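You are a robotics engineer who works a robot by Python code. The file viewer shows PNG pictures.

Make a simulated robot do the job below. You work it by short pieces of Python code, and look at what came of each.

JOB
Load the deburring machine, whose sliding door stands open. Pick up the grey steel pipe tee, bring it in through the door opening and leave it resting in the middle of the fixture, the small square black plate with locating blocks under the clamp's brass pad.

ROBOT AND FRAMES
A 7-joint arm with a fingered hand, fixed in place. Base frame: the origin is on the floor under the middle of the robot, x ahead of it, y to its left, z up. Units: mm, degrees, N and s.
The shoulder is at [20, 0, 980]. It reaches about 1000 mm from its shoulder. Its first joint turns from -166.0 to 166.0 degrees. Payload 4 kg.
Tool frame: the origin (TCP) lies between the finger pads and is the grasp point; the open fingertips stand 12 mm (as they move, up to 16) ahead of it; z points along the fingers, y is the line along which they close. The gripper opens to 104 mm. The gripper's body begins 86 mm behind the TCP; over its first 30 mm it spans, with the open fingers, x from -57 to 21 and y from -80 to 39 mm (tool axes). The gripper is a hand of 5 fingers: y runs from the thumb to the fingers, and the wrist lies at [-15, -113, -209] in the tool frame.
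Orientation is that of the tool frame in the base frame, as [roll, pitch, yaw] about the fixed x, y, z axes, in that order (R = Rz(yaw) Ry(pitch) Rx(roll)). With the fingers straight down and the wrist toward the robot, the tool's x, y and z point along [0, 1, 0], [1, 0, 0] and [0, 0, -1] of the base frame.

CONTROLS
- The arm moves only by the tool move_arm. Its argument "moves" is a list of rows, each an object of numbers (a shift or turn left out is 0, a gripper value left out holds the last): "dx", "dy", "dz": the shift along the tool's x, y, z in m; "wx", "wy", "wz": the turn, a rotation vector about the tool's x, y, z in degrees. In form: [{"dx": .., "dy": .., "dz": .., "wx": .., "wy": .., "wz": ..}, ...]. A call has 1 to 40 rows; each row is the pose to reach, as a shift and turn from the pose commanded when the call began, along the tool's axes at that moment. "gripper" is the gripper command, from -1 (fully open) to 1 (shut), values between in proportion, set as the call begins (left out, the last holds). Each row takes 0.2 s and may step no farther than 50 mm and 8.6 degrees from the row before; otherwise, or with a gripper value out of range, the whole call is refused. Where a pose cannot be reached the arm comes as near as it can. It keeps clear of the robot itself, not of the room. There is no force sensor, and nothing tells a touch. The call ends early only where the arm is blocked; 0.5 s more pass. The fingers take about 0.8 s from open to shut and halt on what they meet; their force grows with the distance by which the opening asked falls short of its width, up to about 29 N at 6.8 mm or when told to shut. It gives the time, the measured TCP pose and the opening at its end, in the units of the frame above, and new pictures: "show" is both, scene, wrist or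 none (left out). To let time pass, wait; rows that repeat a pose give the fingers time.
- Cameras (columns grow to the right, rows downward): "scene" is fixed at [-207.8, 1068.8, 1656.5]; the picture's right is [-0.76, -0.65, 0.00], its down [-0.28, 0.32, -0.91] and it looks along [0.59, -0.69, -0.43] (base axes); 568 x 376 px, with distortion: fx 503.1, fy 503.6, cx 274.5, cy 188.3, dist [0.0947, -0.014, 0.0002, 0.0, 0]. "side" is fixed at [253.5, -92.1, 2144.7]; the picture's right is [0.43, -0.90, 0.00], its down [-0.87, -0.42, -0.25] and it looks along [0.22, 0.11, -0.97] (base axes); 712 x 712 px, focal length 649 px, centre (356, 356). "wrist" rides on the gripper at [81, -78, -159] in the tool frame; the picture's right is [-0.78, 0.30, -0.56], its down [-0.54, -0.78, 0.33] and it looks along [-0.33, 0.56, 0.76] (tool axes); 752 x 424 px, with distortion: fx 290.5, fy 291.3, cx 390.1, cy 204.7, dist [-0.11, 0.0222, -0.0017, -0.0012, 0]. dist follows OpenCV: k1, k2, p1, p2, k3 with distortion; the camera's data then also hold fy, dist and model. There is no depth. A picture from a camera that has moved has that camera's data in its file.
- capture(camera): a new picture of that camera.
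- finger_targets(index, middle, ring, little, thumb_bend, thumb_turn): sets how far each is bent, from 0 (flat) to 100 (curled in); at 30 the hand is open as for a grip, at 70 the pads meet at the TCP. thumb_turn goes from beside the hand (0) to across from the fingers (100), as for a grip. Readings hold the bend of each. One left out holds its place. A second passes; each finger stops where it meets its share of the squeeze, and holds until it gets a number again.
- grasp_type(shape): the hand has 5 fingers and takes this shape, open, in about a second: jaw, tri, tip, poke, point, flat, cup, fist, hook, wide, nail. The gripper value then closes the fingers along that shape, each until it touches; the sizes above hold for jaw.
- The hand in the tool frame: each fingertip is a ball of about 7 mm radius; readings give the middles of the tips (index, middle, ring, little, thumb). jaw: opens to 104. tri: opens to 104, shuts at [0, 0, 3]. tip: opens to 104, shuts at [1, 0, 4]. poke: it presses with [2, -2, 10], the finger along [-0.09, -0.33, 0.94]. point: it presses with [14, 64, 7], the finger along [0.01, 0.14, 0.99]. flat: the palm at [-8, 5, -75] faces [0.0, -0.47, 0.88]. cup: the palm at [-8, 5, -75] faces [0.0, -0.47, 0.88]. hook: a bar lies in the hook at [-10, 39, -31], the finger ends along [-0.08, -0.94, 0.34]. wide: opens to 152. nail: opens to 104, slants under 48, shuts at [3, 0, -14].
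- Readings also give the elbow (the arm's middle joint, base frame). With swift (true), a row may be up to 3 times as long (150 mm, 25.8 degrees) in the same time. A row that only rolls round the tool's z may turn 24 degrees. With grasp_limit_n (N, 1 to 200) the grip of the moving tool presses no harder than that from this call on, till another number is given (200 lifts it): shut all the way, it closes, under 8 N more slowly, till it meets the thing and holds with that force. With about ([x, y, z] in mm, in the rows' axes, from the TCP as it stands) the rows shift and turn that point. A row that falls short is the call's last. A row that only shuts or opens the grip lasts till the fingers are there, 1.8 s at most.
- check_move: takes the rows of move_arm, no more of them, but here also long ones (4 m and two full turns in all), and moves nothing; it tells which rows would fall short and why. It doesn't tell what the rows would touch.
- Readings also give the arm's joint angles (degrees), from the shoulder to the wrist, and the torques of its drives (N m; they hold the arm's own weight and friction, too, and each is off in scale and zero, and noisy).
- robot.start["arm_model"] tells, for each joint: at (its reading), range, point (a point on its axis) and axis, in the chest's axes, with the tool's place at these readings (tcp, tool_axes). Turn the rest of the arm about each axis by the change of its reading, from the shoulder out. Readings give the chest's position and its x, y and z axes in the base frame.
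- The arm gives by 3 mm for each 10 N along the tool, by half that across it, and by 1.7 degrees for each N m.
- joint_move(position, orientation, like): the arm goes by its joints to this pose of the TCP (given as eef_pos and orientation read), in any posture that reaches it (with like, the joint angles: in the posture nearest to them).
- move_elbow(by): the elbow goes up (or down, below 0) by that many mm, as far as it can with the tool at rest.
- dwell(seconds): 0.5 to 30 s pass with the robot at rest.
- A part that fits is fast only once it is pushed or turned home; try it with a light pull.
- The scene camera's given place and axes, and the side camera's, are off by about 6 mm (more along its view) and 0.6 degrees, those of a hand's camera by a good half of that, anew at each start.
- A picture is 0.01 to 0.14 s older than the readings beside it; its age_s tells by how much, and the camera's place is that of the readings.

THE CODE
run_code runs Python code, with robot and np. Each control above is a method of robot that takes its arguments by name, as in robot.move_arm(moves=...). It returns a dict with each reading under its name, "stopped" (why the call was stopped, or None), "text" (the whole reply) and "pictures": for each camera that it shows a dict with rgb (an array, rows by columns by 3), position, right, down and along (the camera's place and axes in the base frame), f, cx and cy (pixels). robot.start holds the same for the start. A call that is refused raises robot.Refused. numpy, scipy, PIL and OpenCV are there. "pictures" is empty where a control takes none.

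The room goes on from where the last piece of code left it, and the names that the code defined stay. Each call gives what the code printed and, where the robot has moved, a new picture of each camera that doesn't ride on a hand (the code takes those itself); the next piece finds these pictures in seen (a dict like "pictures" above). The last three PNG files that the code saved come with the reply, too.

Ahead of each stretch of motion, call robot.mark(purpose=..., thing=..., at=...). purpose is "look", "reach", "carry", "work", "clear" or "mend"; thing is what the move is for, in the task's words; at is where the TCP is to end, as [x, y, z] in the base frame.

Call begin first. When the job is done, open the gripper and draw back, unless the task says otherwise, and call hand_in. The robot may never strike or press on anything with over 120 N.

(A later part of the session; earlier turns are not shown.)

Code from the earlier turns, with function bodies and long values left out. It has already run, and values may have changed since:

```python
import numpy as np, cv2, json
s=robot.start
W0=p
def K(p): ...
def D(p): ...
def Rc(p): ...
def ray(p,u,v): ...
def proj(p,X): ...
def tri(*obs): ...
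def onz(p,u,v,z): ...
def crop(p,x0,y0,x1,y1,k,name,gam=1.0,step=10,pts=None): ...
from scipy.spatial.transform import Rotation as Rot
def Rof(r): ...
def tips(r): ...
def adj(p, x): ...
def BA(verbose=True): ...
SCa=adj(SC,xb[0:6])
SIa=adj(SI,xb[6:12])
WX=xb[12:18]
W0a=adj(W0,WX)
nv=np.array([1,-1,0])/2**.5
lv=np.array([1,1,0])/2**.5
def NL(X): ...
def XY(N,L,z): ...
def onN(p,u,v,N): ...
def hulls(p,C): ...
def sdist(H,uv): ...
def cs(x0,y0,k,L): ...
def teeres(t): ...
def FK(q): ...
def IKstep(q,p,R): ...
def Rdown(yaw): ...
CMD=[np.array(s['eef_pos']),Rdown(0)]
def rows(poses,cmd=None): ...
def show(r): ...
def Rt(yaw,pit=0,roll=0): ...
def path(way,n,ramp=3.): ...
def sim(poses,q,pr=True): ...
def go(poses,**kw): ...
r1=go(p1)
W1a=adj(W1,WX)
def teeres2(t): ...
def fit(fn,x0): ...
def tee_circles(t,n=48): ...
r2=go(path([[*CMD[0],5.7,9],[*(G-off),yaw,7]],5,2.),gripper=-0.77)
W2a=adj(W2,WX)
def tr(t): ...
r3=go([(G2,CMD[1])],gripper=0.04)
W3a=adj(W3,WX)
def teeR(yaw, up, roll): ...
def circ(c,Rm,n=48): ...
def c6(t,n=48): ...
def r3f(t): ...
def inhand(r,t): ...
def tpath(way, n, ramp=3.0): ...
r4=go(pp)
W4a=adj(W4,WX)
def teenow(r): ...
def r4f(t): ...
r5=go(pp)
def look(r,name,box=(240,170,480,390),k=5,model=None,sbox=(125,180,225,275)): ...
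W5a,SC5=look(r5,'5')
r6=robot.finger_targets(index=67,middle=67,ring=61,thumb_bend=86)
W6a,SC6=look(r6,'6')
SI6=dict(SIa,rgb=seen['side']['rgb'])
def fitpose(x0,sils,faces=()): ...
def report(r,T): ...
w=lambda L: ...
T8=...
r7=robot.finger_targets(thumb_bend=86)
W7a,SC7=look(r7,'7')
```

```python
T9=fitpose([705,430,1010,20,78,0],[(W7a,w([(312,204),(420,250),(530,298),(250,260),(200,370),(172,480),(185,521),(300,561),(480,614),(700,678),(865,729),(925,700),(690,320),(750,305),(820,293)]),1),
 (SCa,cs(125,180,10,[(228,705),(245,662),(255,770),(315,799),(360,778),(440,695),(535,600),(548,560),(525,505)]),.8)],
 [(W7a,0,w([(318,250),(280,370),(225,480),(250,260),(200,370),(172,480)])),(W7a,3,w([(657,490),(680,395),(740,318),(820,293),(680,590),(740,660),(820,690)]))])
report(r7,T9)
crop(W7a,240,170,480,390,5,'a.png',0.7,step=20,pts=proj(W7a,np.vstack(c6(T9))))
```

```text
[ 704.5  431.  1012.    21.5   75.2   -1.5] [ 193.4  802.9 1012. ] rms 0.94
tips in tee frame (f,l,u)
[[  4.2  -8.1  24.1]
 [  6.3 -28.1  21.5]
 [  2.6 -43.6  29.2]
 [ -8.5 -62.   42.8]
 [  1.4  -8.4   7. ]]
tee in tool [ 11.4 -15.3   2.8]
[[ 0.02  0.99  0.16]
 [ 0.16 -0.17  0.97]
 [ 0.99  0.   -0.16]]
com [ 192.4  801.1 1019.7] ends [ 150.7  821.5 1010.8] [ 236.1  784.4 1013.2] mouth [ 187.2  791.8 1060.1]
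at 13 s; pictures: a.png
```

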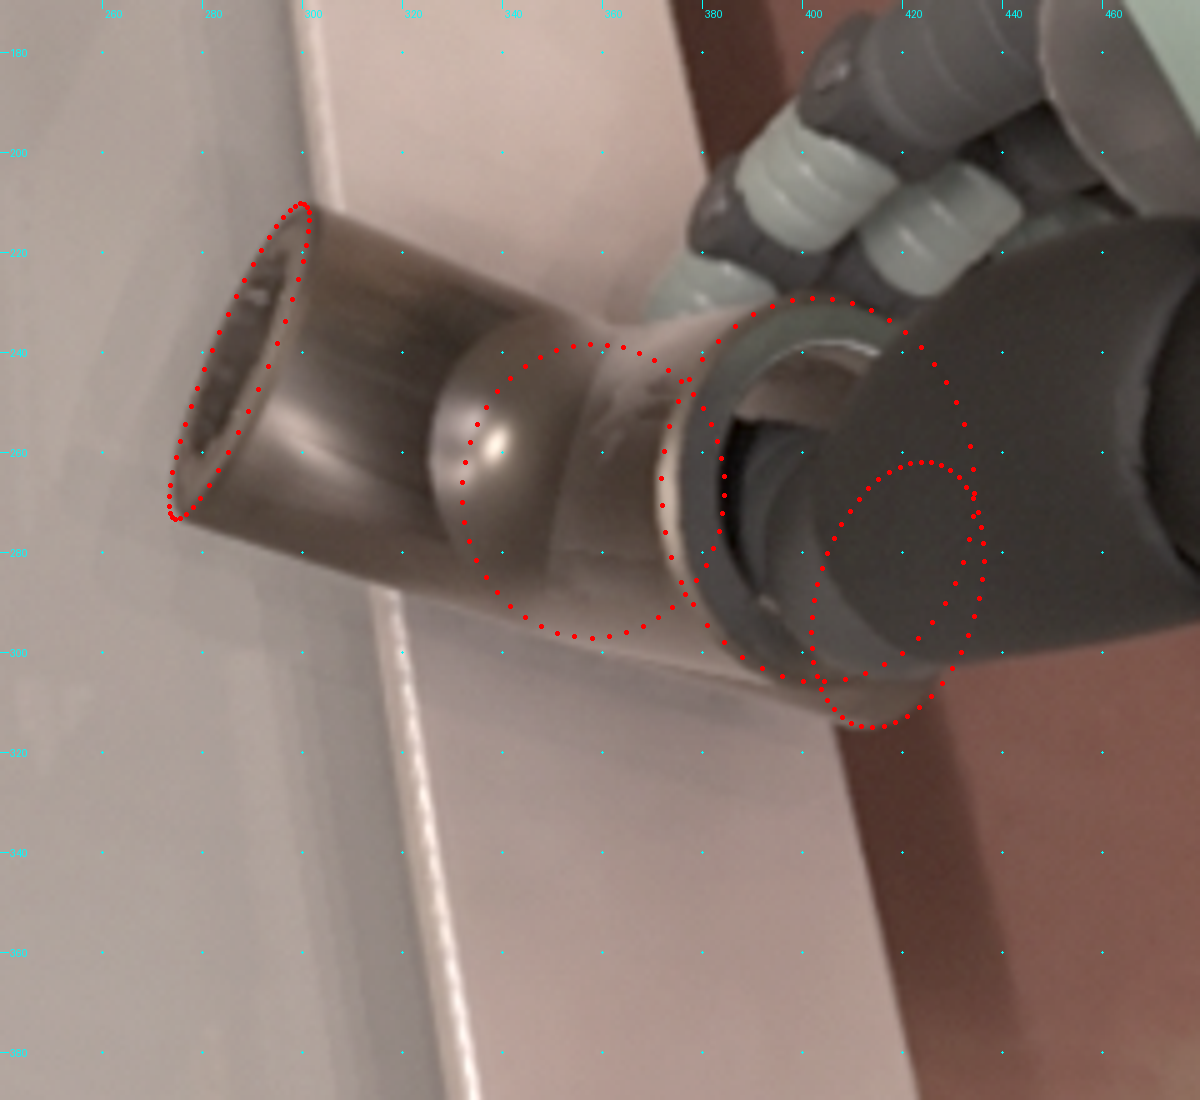

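```python
prs=[(s,W0a),(r1,W1a),(r2,W2a),(r3,W3a),(r4,W4a),(r5,W5a),(r6,W6a),(r7,W7a)]
cp=np.mean([Rof(r).T@(w_['position']-r['eef_pos']) for r,w_ in prs],0)
cR=Rot.from_matrix([Rof(r).T@Rc(w_).T for r,w_ in prs]).mean().as_matrix()
print(cp)
WT=dict(W0,position=cp,right=cR[:,0],down=cR[:,1],along=cR[:,2])   # wrist camera in the tool frame
def toolpose(w_):
    R=Rc(w_).T@cR.T;return w_['position']-R@cp,R
p_,R_=toolpose(W7a);ct=R_.T@(T9[:3]-p_);Rtt=R_.T@teeR(*T9[3:]);print(ct.round(1),Rtt.round(2))
c0=CMD[0]+CMD[1]@ct;print(NL(c0))
pp=tpath([[*c0,12,5.5],[*(c0+6*nv-2*lv+[0,0,10]),10,14],[*(c0+12*nv-14*lv+[0,0,22]),7,26]],7,2.)
print(robot.check_move(moves=rows(pp))['text']);sim(pp,np.array(r7['joint angles']))
robot.mark(purpose='carry',thing='grey steel pipe tee',at=[505,-416,1075])
r8=go(pp)
def look2(name='a.png',box=(240,170,480,390),k=5):
    w_=adj(robot.capture(camera='wrist')['pictures']['wrist'],WX)
    crop(w_,*box,k,name,0.7,step=20,pts=proj(WT,np.vstack(circ(ct,Rtt))));return w_
W8a=look2()
```

```text
[  76.0230417   -77.53066103 -155.25881114]
[ 10.2 -15.3   3.1] [[ 0.02  0.99  0.17]
 [ 0.16 -0.17  0.97]
 [ 0.99  0.   -0.16]]
[ 193.1  803.5 1012.2]
every row is in reach
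fingertips at the last pose, as now bent (base frame): [[726.0, 412.0, 1045.0], [731.0, 393.0, 1045.0], [738.0, 379.0, 1052.0], [748.0, 364.0, 1070.0], [711.0, 408.0, 1038.0]]
[ 210.6  810.1 1018.4] [-42.  55. -26.  35.   8.  51.  20.] elb [ 253.  208. 1197.] [  31.5  326.3 1197.1] wr [ 148.2  687.6 1213.2] 725
[ 212.9  809.2 1023.1] [-44.  53. -28.  40.   6.  46.  22.] elb [ 240.  211. 1208.] [  20.6  318.7 1208.3] wr [ 142.8  678.6 1209.8] 714
[ 215.6  807.1 1029. ] [-47.  51. -31.  46.   5.  39.  24.] elb [ 223.  215. 1220.] [   6.1  309.7 1219.8] wr [ 135.5  666.7 1204.4] 700
[ 217.7  803.3 1034.3] [-50.  49. -34.  51.   3.  33.  28.] elb [ 207.  220. 1228.] [  -9.3  301.6 1228.5] wr [ 128.1  654.7 1197.8] 686
[ 219.4  798.4 1039.1] [-53.  48. -38.  56.   1.  28.  31.] elb [ 190.  227. 1234.] [ -26.1  294.8 1234.1] wr [ 120.7  642.6 1190.3] 671
[ 220.4  794.3 1042.6] [-56.  48. -42.  59.  -1.  24.  35.] elb [ 177.  234. 1236.] [ -40.   290.8 1235.8] wr [ 115.2  633.9 1184.1] 660
[ 220.8  792.9 1043.7] [-57.  48. -43.  61.  -1.  23.  36.] elb [ 173.  237. 1236.] [ -44.9  289.8 1235.9] wr [ 113.4  631.1 1182. ] 656
{'stopped': None, 'time_s': 14.5, 'eef_pos': [716.8, 404.0, 1043.7], 'orientation': [154.1, 0.2, 97.2], 'opening': 1.3, 'bend': [66.0, 65.0, 61.0, 51.0, 72.0, 100.0], 'fingertips': [[4.6, 10.5, 4.3], [-10.5, 11.8, 5.2], [-26.7, 20.8, 0.4], [-42.9, 35.3, -12.8], [5.1, -5.2, 2.3]], 'joint angles': [-56.7, 47.6, -42.6, 60.5, -1.0, 22.6, 35.2], 'joint torques': [-0.61, -26.62, -5.42, -10.64, -0.28, -1.69, 0.15], 'elbow': [175.4, 235.0, 1236.6]} elbow NL [ -42.1  290.2 1236.6]
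err [ 0.  -0.6  0. ] [-0.21  0.07  0.2 ]
at 15 s; pictures: scene, side, a.png
```

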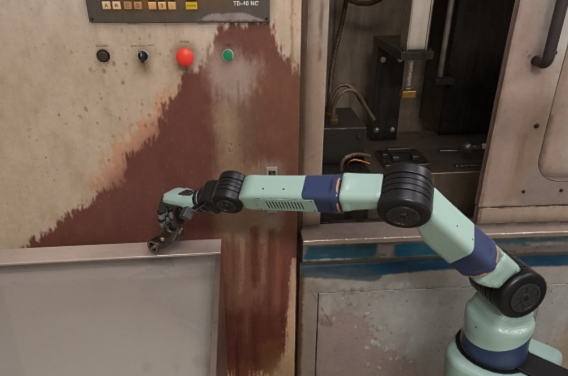

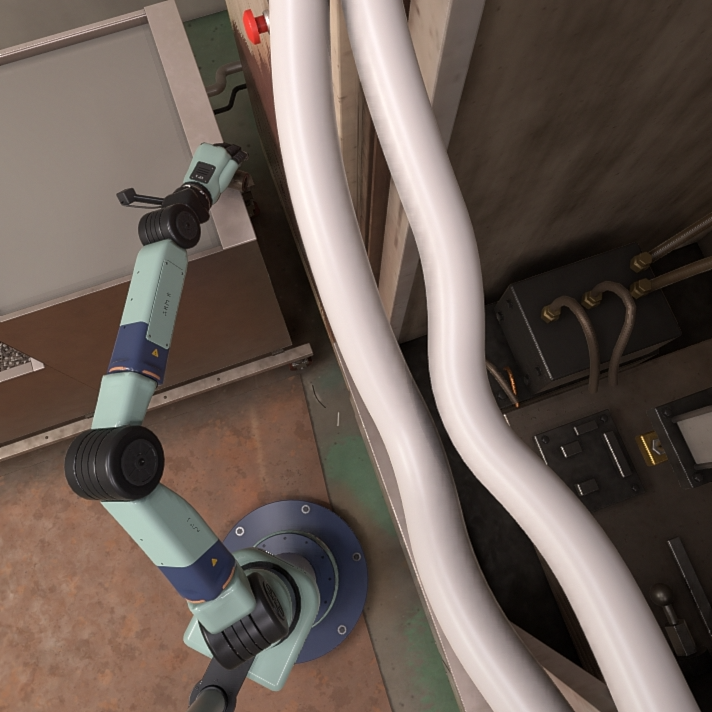

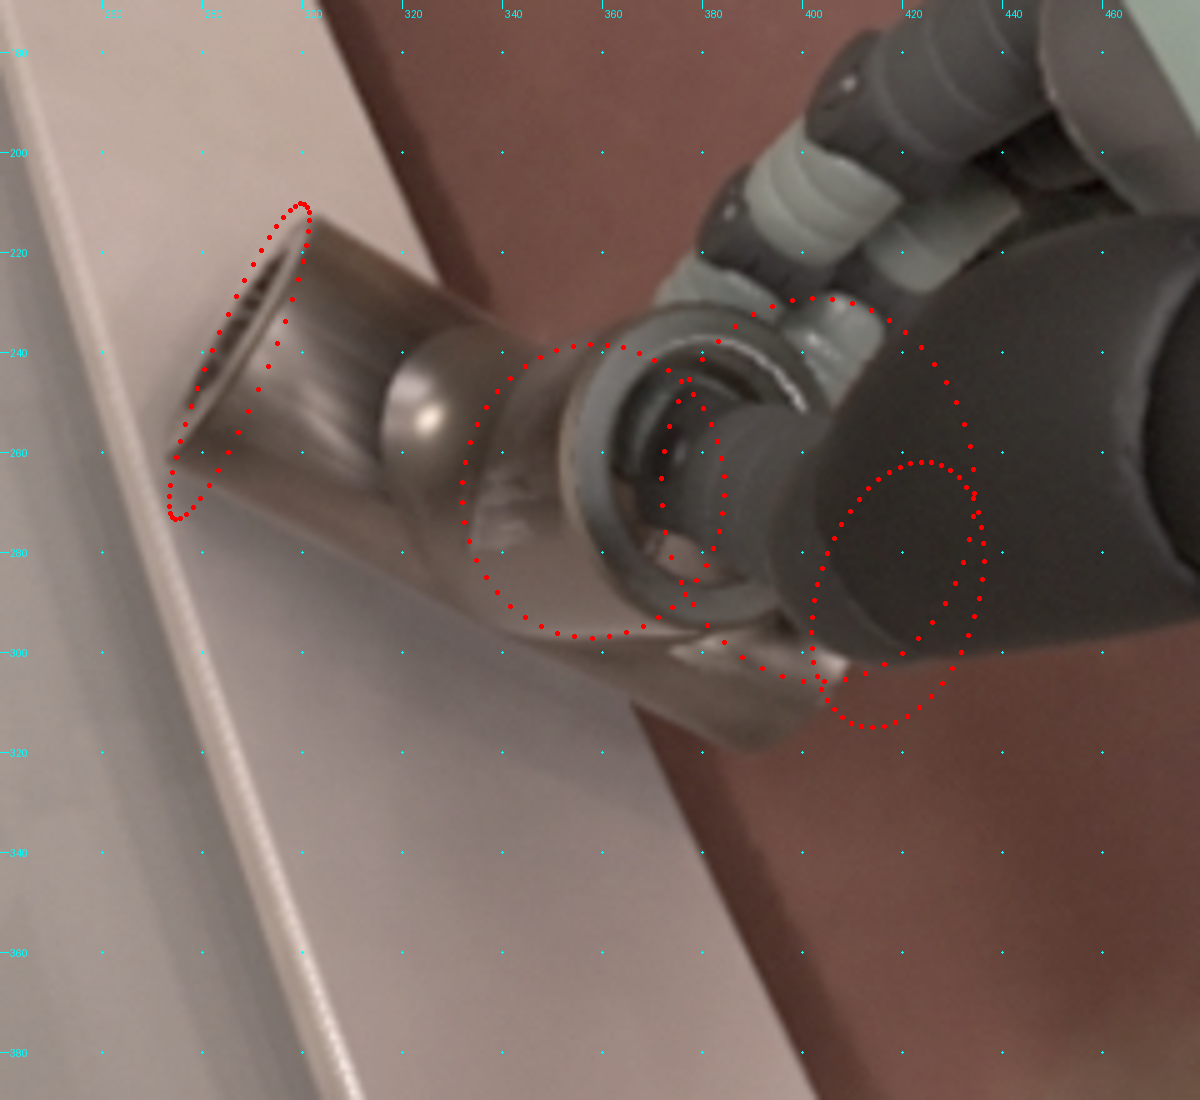

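```python
SC8=dict(SCa,rgb=seen['scene']['rgb']);SI8=dict(SIa,rgb=seen['side']['rgb'])
crop(SC8,125,180,225,275,10,'b.png',0.7,pts=proj(SCa,tips(r8)))
crop(SI8,180,130,270,220,10,'c.png',0.7)
T10=fitpose([712,410,1010,5,60,0],[(W8a,w([(315,213),(400,262),(490,312),(166,458),(210,368),(270,268),(260,507),(420,590),(620,697),(750,752),(800,725),(680,303),(620,325)]),1)],
 [(W8a,3,w([(560,460),(575,380),(620,325),(700,302),(780,335),(590,560),(650,612),(720,626)]))])
report(r8,T10)
crop(W8a,240,170,480,390,5,'a.png',0.7,step=20,pts=proj(W8a,np.vstack(c6(T10))))
for r in (r1,r2,r3,r4,r5,r6,r7,r8):
    p0,R0,Ps,As=FK(r['joint angles']);print(r['joint torques'],(np.einsum('ij,ij->i',As,np.cross(p0-Ps,[0,0,1.]))/1000).round(2))
```

```text
[ 720.8  411.6 1010.7    6.5   58.9   -1.5] [ 218.7  800.8 1010.7] rms 0.55
tips in tee frame (f,l,u)
[[-25.5  -3.2  22.9]
 [-24.1 -18.3  24.1]
 [-27.7 -34.6  33.5]
 [-39.1 -51.1  49.1]
 [-28.9  -2.8   7.4]]
tee in tool [  7.1 -10.   31.9]
[[-0.03  1.    0.  ]
 [ 0.09  0.    1.  ]
 [ 1.    0.03 -0.09]]
com [ 216.   797.6 1017.5] ends [ 182.2  829.8 1009.5] [ 255.1  771.7 1011.9] mouth [ 201.8  781.3 1053.3]
[-0.6, -26.25, -1.84, -7.58, -0.24, -0.96, 0.12] [ 0.   -0.78 -0.15 -0.47 -0.05 -0.13  0.01]
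[-0.72, -27.28, -2.61, -7.99, -0.3, -0.92, 0.1] [ 0.   -0.79 -0.16 -0.47 -0.04 -0.12  0.01]
[-1.03, -28.1, -2.66, -9.47, -0.34, -0.96, 0.13] [ 0.   -0.79 -0.16 -0.47 -0.04 -0.12  0.01]
[0.54, -24.59, -4.31, -7.45, -0.47, -1.12, -0.01] [ 0.   -0.75 -0.25 -0.48 -0.04 -0.15  0.01]
[0.14, -26.46, -1.89, -8.51, -0.25, -0.84, 0.09] [ 0.   -0.81 -0.12 -0.48 -0.02 -0.13  0.01]
[-0.13, -27.76, -1.73, -8.7, -0.17, -1.23, 0.08] [ 0.   -0.81 -0.12 -0.48 -0.02 -0.13  0.01]
[-0.97, -28.16, -1.74, -8.67, -0.05, -0.98, 0.16] [ 0.   -0.81 -0.12 -0.48 -0.02 -0.13  0.01]
[-0.61, -26.62, -5.42, -10.64, -0.28, -1.69, 0.15] [ 0.   -0.72 -0.27 -0.49 -0.03 -0.16  0.01]
at 15 s; pictures: b.png, c.png, a.png
```

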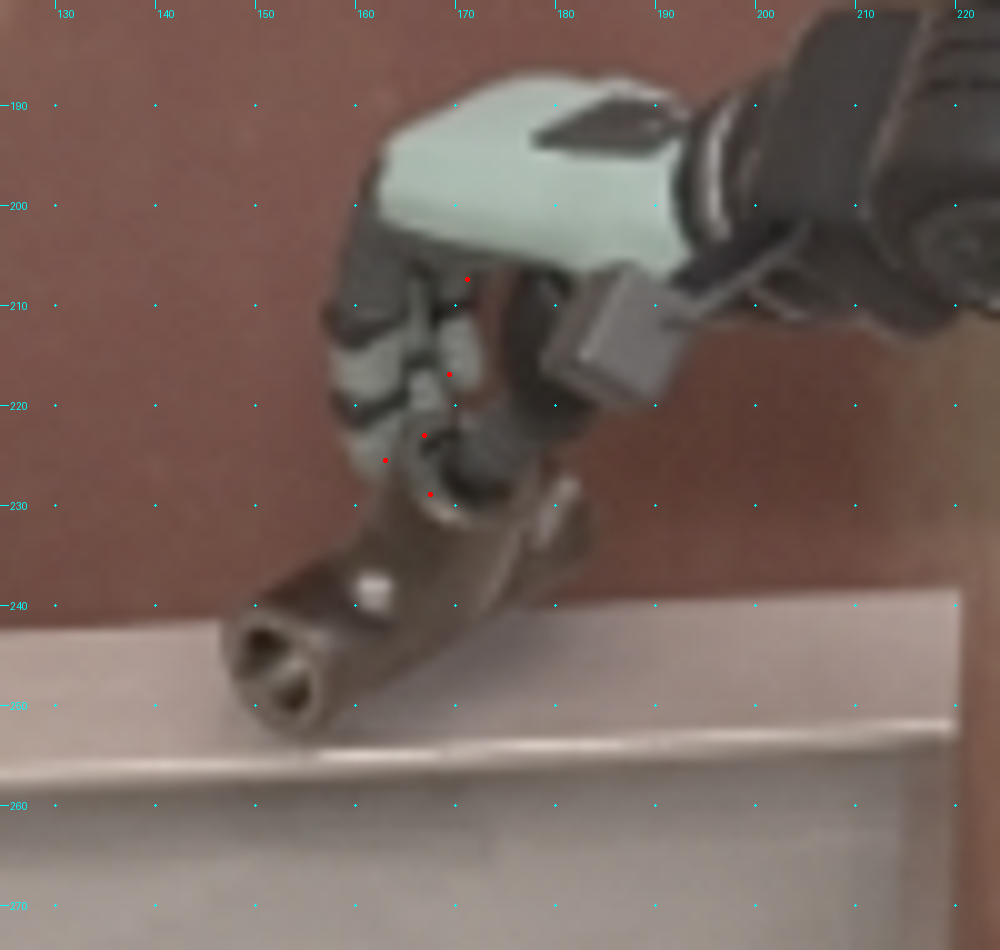

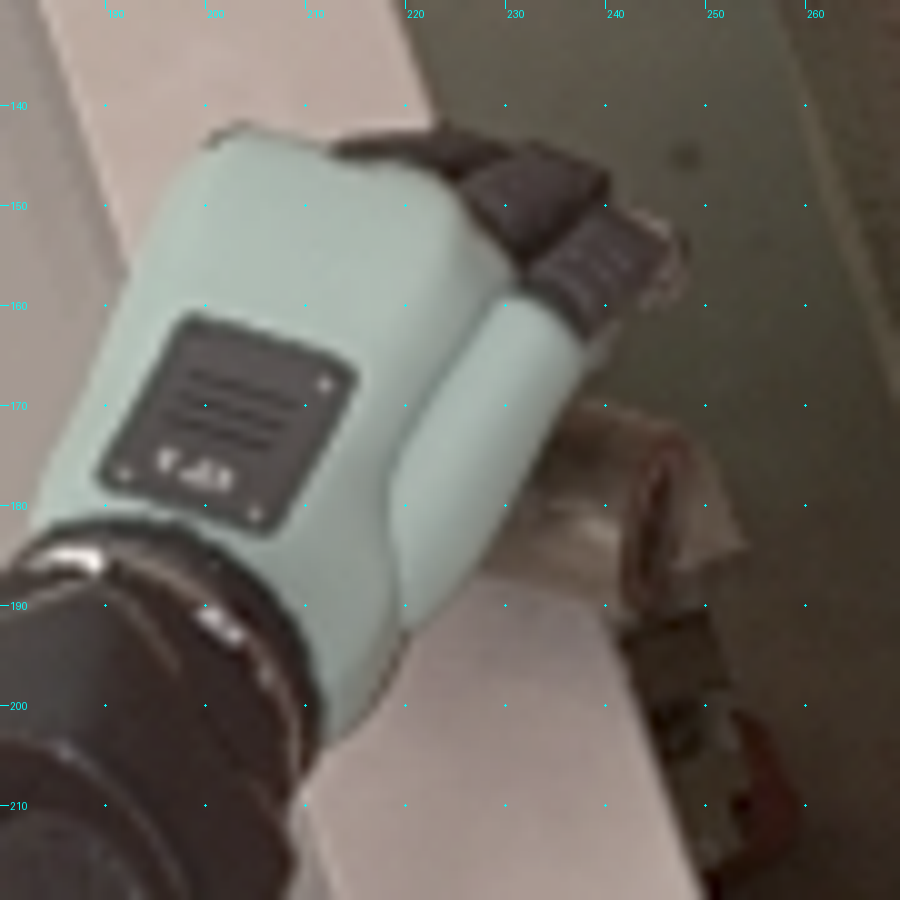

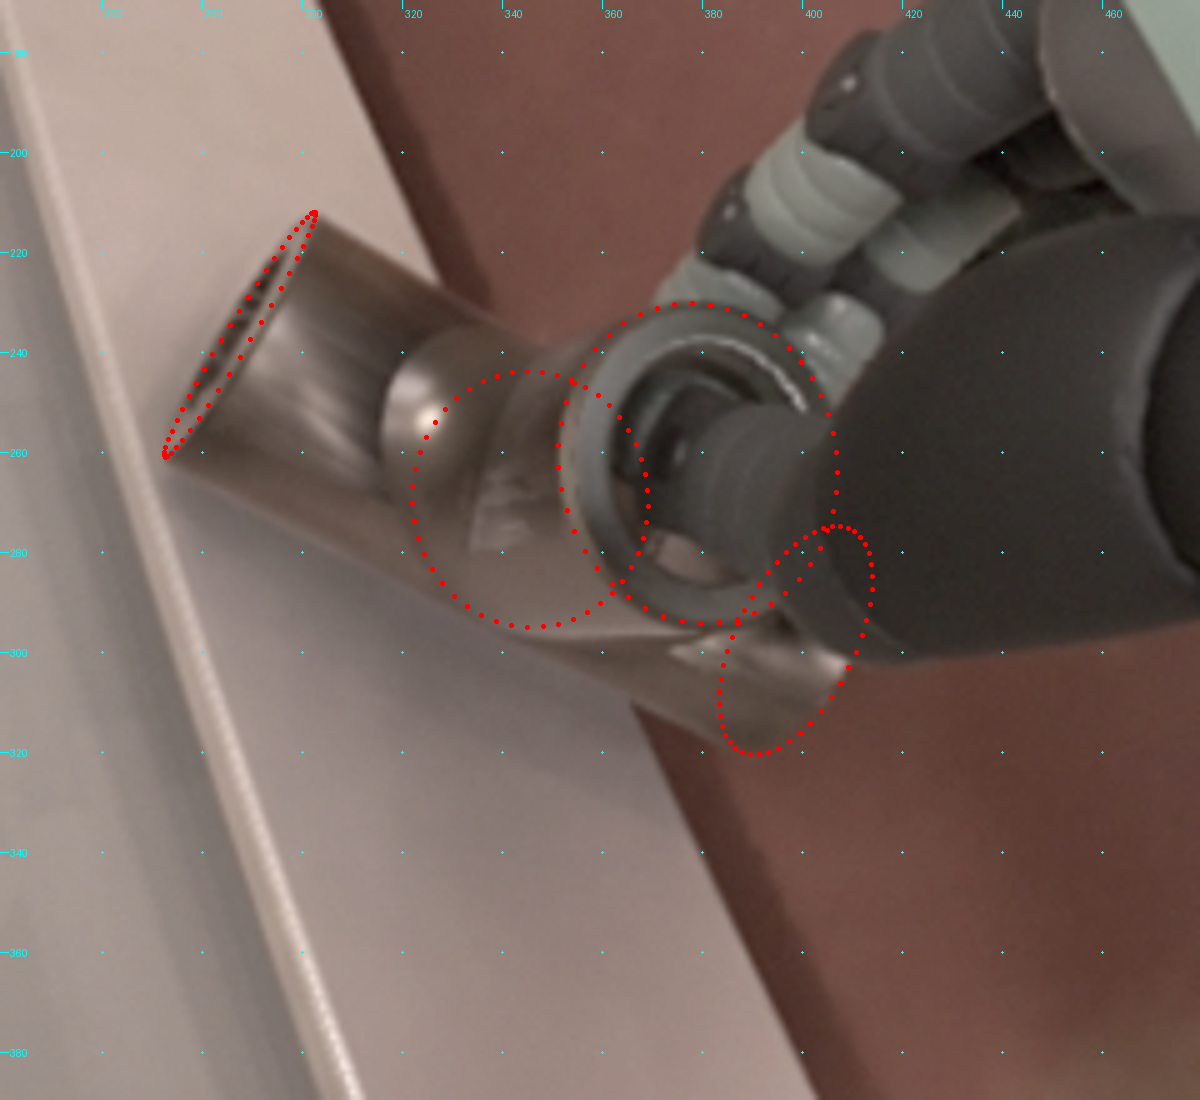

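```python
robot.mark(purpose='mend',thing='grey steel pipe tee: slipped in the pinch, shut fully and try a small lift',at=[round(float(v)) for v in CMD[0]+[0,0,10]])
r9=go([(CMD[0],CMD[1])],gripper=1,grasp_limit_n=200)
p_,R_=toolpose(W8a);ct=R_.T@(T10[:3]-p_);Rtt=R_.T@teeR(*T10[3:])
W9a=look2('a.png')
```

```text
{'stopped': None, 'time_s': 15.3, 'eef_pos': [717.1, 404.1, 1043.7], 'orientation': [154.1, 0.2, 97.2], 'opening': 3.7, 'bend': [69.0, 71.0, 70.0, 67.0, 68.0, 100.0], 'fingertips': [[6.2, 8.6, 5.0], [-10.9, 5.2, 3.2], [-27.8, 6.2, 0.3], [-43.7, 13.1, -12.1], [2.2, -6.2, 1.6]], 'joint angles': [-56.7, 47.6, -42.5, 60.3, -1.0, 22.7, 35.2], 'joint torques': [0.65, -23.35, -4.56, -7.57, -0.22, -1.01, 0.11], 'elbow': [175.4, 235.0, 1236.6]} elbow NL [ -42.1  290.2 1236.6]
err [ 0.3 -0.5  0. ] [-0.21  0.07  0.2 ]
at 15 s; pictures: scene, side, a.png
```

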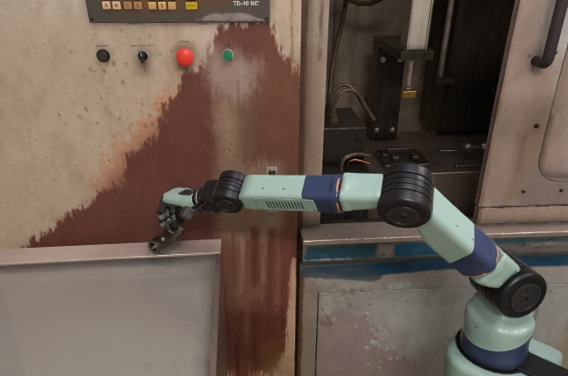

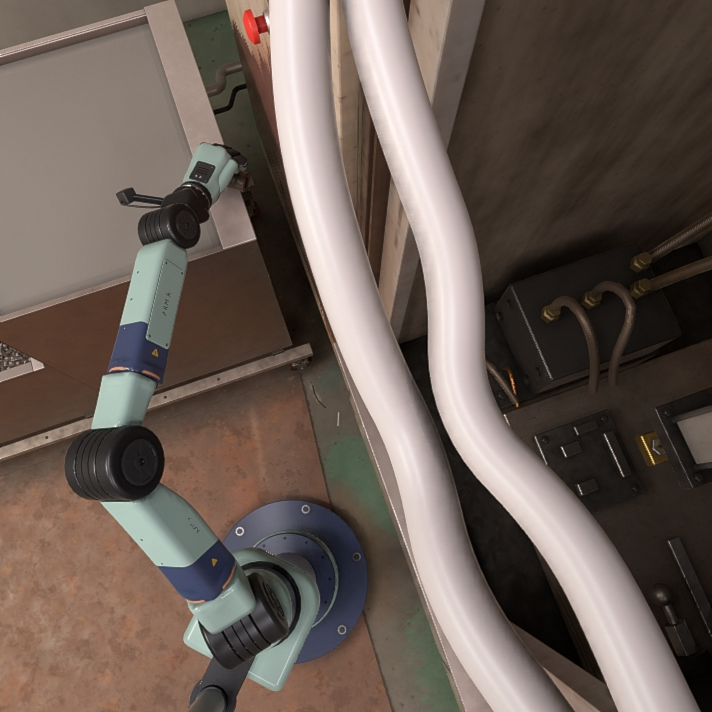

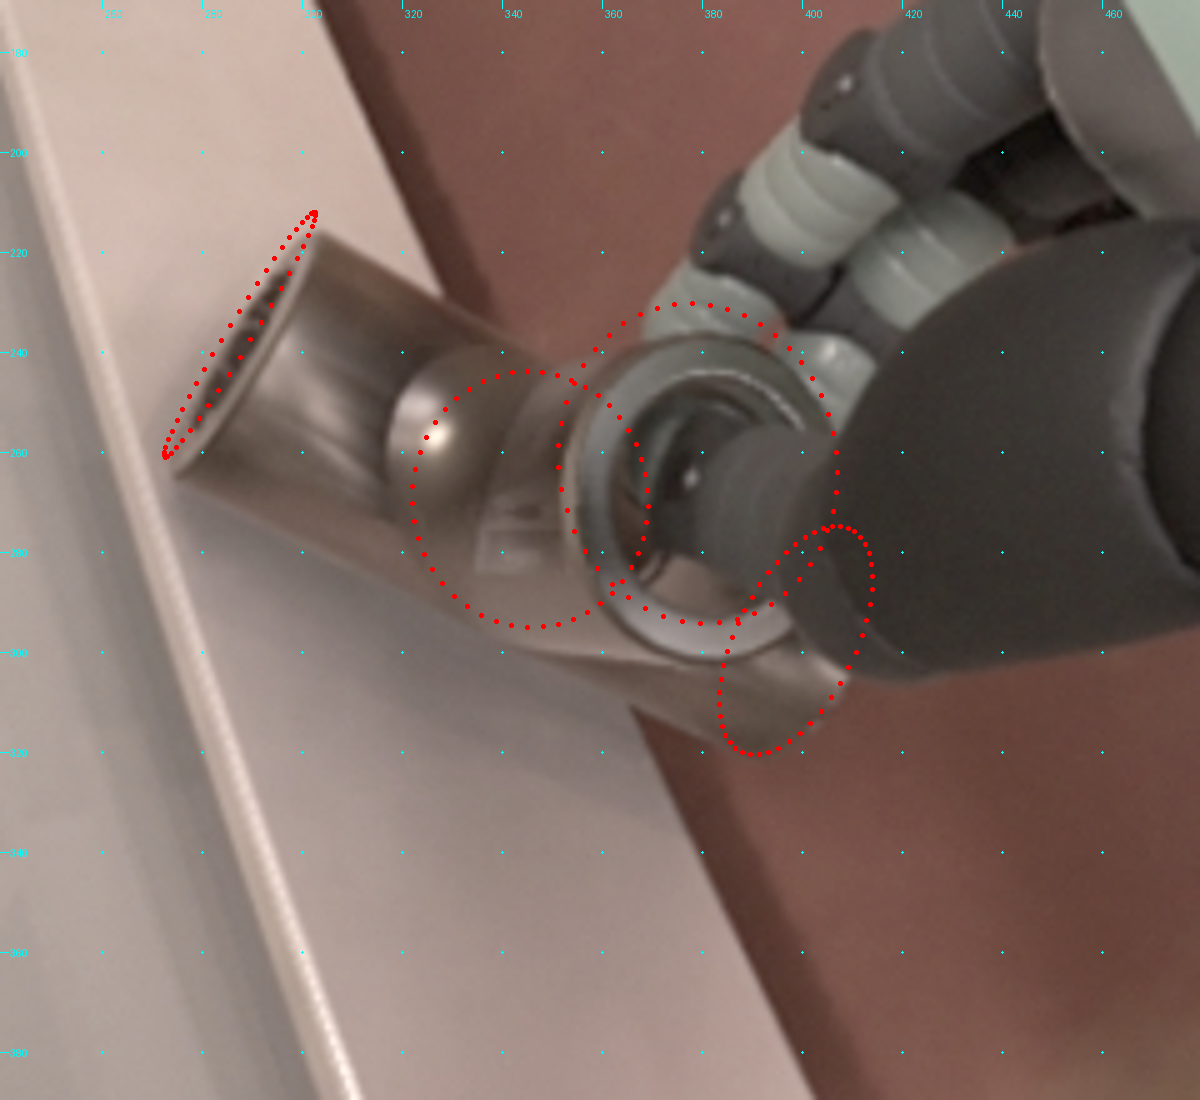

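```python
T11=fitpose(T10,[(W9a,w([(320,232),(440,298),(530,348),(175,475),(215,385),(275,285),(270,525),(420,596),(620,703),(755,753),(810,727),(690,333),(620,360)]),1)],
 [(W9a,3,w([(562,495),(578,415),(622,360),(705,334),(785,370),(592,597),(650,648),(720,663)]))])
p_,R_=toolpose(W9a);ct=R_.T@(T11[:3]-p_);Rtt=R_.T@teeR(*T11[3:]);print(ct.round(1),Rtt.round(2))
c0=CMD[0].copy()
r10=go([(c0+[0,0,4],CMD[1]),(c0+[0,0,10],CMD[1])])
W10a=look2('a.png')
```

```text
[ 721.7  409.9 1009.5    7.6   56.2   -1.7] [ 220.5  800.2 1009.5] rms 0.73
[  5.  -10.5  32.6] [[-0.02  1.    0.02]
 [ 0.14 -0.02  0.99]
 [ 0.99  0.02 -0.14]]
{'stopped': None, 'time_s': 16.2, 'eef_pos': [716.5, 403.6, 1052.7], 'orientation': [154.2, 0.3, 97.2], 'opening': 0.9, 'bend': [68.0, 71.0, 71.0, 71.0, 70.0, 100.0], 'fingertips': [[4.0, 9.5, 3.3], [-10.9, 3.4, 2.2], [-26.4, 2.0, 0.1], [-42.1, 4.5, -11.1], [2.4, -3.8, 0.5]], 'joint angles': [-56.4, 47.1, -42.2, 59.6, -1.1, 23.8, 34.7], 'joint torques': [-0.28, -27.62, -5.1, -10.61, -0.29, -1.93, 0.15], 'elbow': [174.6, 233.3, 1237.0]} elbow NL [ -41.5  288.4 1237. ]
err [-0.3 -1.  -1. ] [-0.32  0.16  0.2 ]
at 16 s; pictures: scene, side, a.png
```

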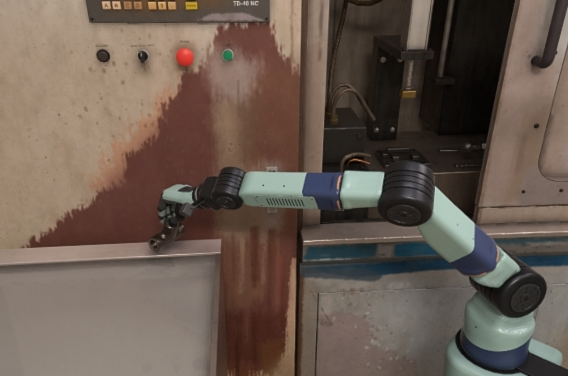

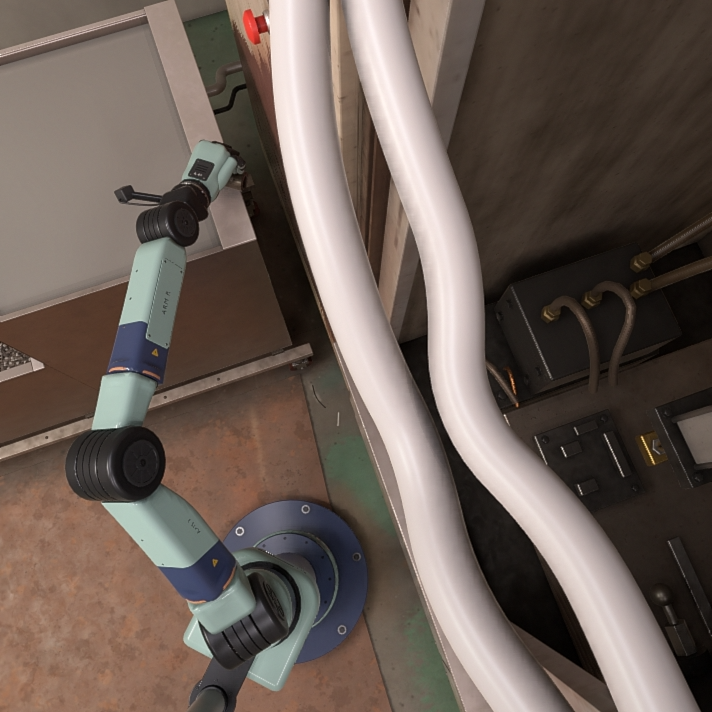

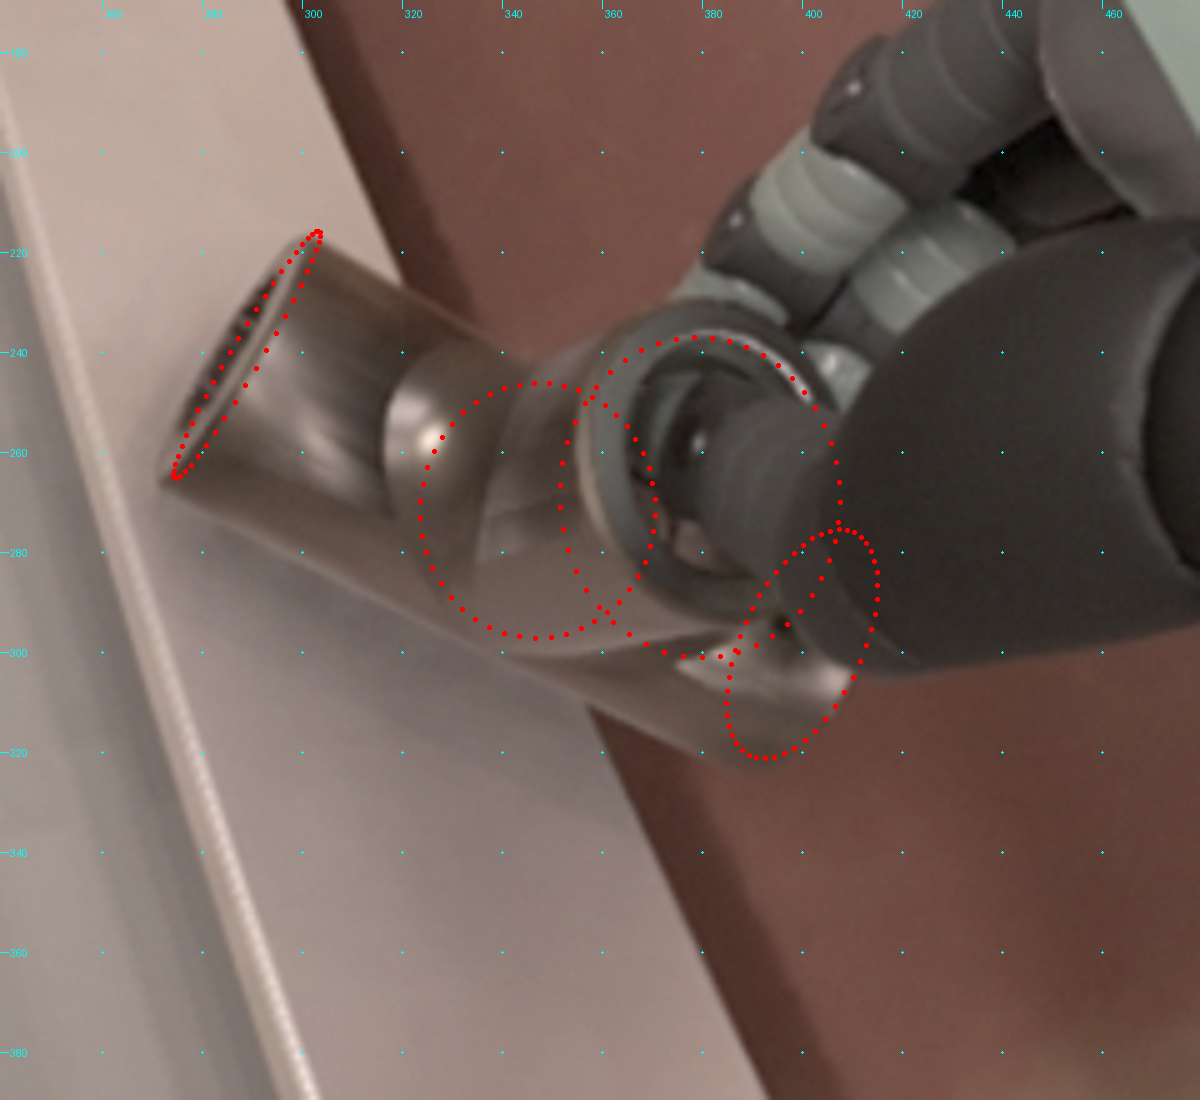

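```python
T12=fitpose(T11+[0,0,9,0,5,0],[(W10a,w([(310,232),(400,285),(500,345),(158,483),(200,385),(262,280),(270,538),(420,612),(580,705),(755,770),(810,742),(715,297),(620,326)]),1)],
 [(W10a,3,w([(574,450),(590,378),(638,322),(715,297),(790,328),(604,555),(665,610),(735,628)]))])
p_,R_=toolpose(W10a);ct=R_.T@(T12[:3]-p_);Rtt=R_.T@teeR(*T12[3:]);print(ct.round(1),Rtt.round(2));report(r10,T12)
r11=robot.dwell(seconds=2);show(r11)
W11a=look2('a.png')
```

```text
[ 715.1  410.3 1020.7    7.2   62.9   -1.3] [ 215.5  795.8 1020.7] rms 0.87
[  7.6 -13.8  28. ] [[-0.02  1.    0.01]
 [ 0.02 -0.01  1.  ]
 [ 1.    0.02 -0.02]]
tips in tee frame (f,l,u)
[[-24.6  -3.6  24.5]
 [-25.6 -18.5  18.3]
 [-27.5 -34.   16.8]
 [-38.4 -49.9  19.4]
 [-27.7  -5.2  11.2]]
tee in tool [  7.  -14.4  28.5]
[[-0.02  1.    0.01]
 [ 0.02 -0.01  1.  ]
 [ 1.    0.02 -0.02]]
com [ 213.1  793.  1027.8] ends [ 178.7  824.3 1019.6] [ 252.3  767.2 1021.8] mouth [ 200.8  778.5 1065. ]
{'stopped': None, 'time_s': 18.2, 'eef_pos': [716.6, 403.5, 1053.1], 'orientation': [154.2, 0.3, 97.2], 'opening': 1.4, 'bend': [69.0, 71.0, 71.0, 71.0, 70.0, 100.0], 'fingertips': [[7.0, 9.3, 3.5], [-10.6, 5.1, 2.0], [-26.4, 2.0, 0.1], [-42.1, 4.5, -11.1], [2.0, -3.8, 1.5]], 'joint angles': [-56.4, 47.1, -42.3, 59.6, -1.1, 23.8, 34.7], 'joint torques': [-0.5, -27.36, -5.34, -10.4, -0.32, -1.85, 0.2], 'elbow': [174.6, 233.3, 1237.0]} elbow NL [ -41.5  288.4 1237. ]
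at 18 s; pictures: scene, side, a.png
```

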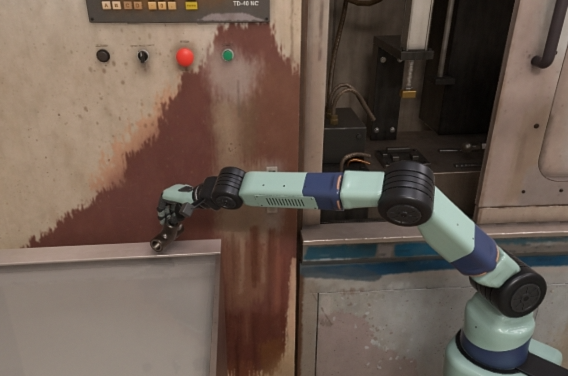

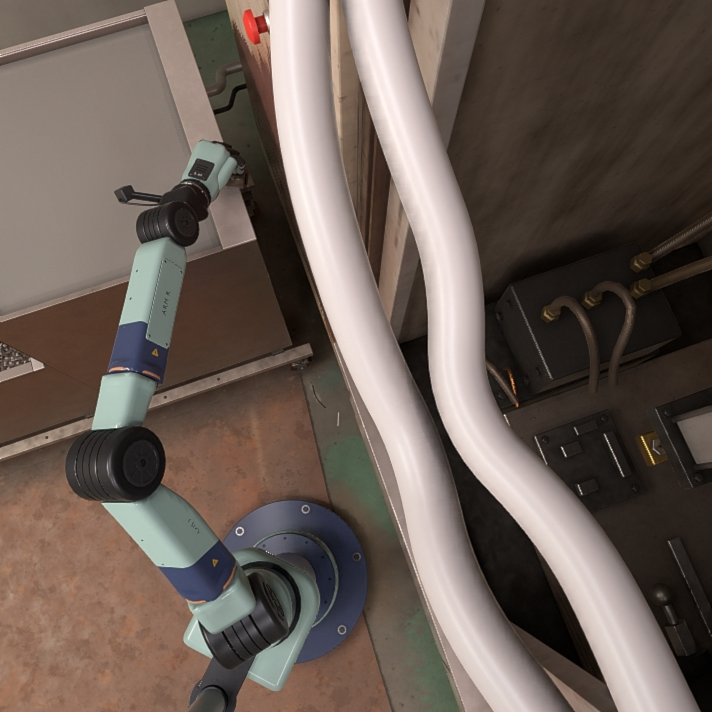

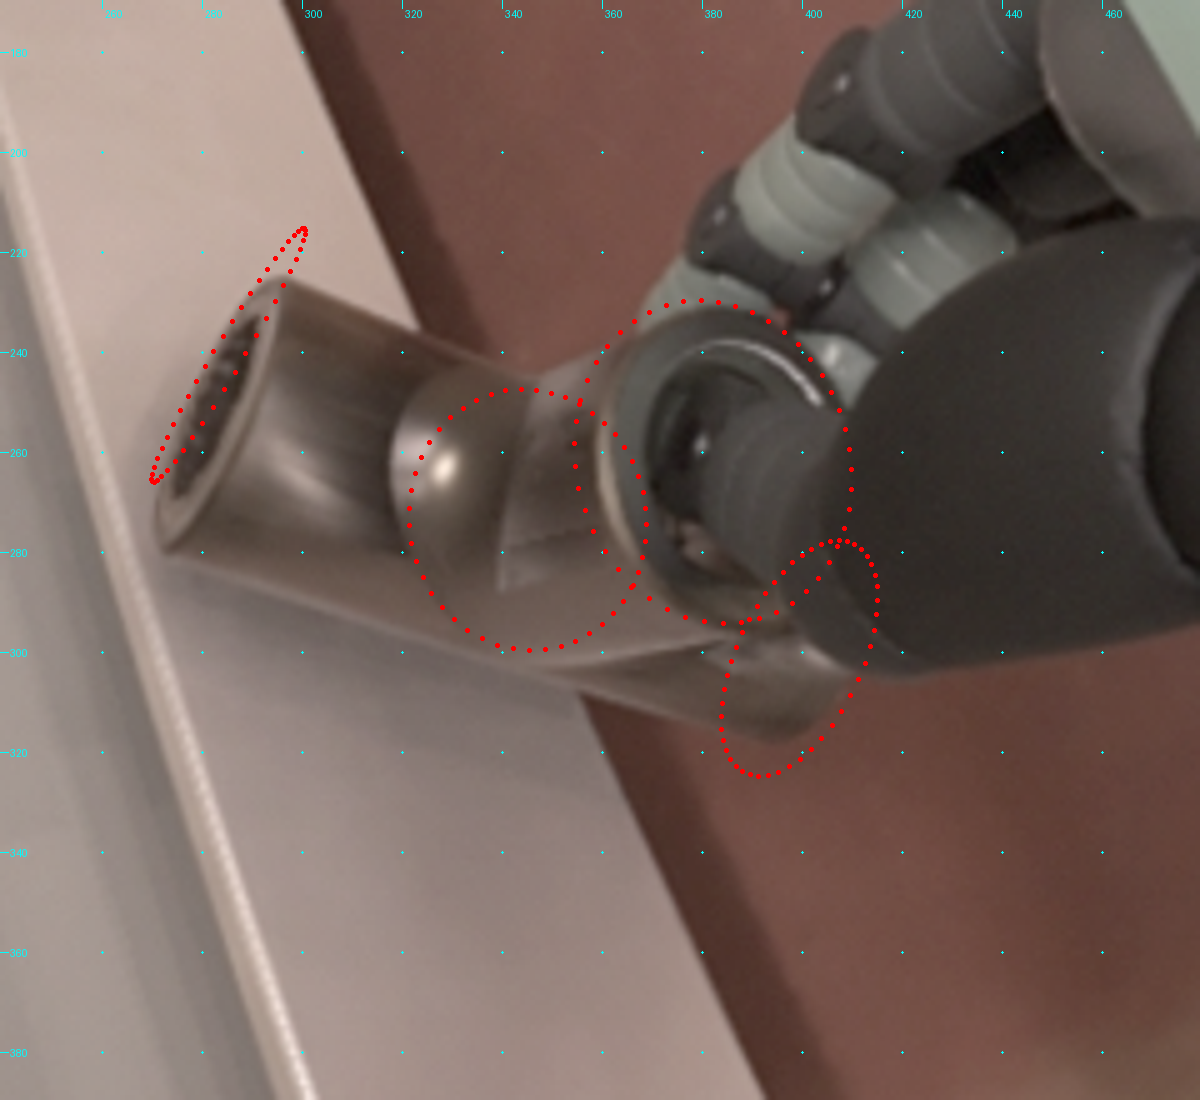

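```python
T13=fitpose(T12,[(W11a,w([(283,277),(400,322),(490,358),(165,552),(155,510),(180,420),(235,310),(270,588),(420,638),(580,692),(775,742),(825,715),(720,304),(620,338)]),1)],
 [(W11a,3,w([(597,450),(610,378),(655,322),(725,304),(800,335),(622,555),(680,610),(750,634)]))])
p_,R_=toolpose(W11a);ct=R_.T@(T13[:3]-p_);Rtt=R_.T@teeR(*T13[3:]);print(ct.round(1),Rtt.round(2));report(r11,T13)
crop(W11a,240,170,480,390,5,'a.png',0.7,step=20,pts=proj(W11a,np.vstack(c6(T13))))
crop(dict(SCa,rgb=seen['scene']['rgb']),125,180,225,275,10,'b.png',0.7,pts=proj(SCa,np.vstack(c6(T13,24))))
```

```text
[ 713.7  409.6 1021.4   15.4   64.6   -3.7] [ 215.1  794.3 1021.4] rms 0.69
[  7.1 -15.1  27. ] [[ 0.01  0.99  0.15]
 [-0.   -0.15  0.99]
 [ 1.   -0.01  0.  ]]
tips in tee frame (f,l,u)
[[-24.1  -3.2  24.7]
 [-25.8 -19.9  17.8]
 [-27.8 -35.   12.3]
 [-39.1 -50.8  12.4]
 [-26.1  -6.1  11. ]]
tee in tool [  6.5 -15.6  27.6]
[[ 0.01  0.99  0.15]
 [-0.   -0.15  0.99]
 [ 1.   -0.01  0.  ]]
com [ 213.   791.5 1028.6] ends [ 174.7  817.3 1018.4] [ 255.5  771.3 1024.4] mouth [ 202.   777.1 1066.3]
at 18 s; pictures: a.png, b.png
```

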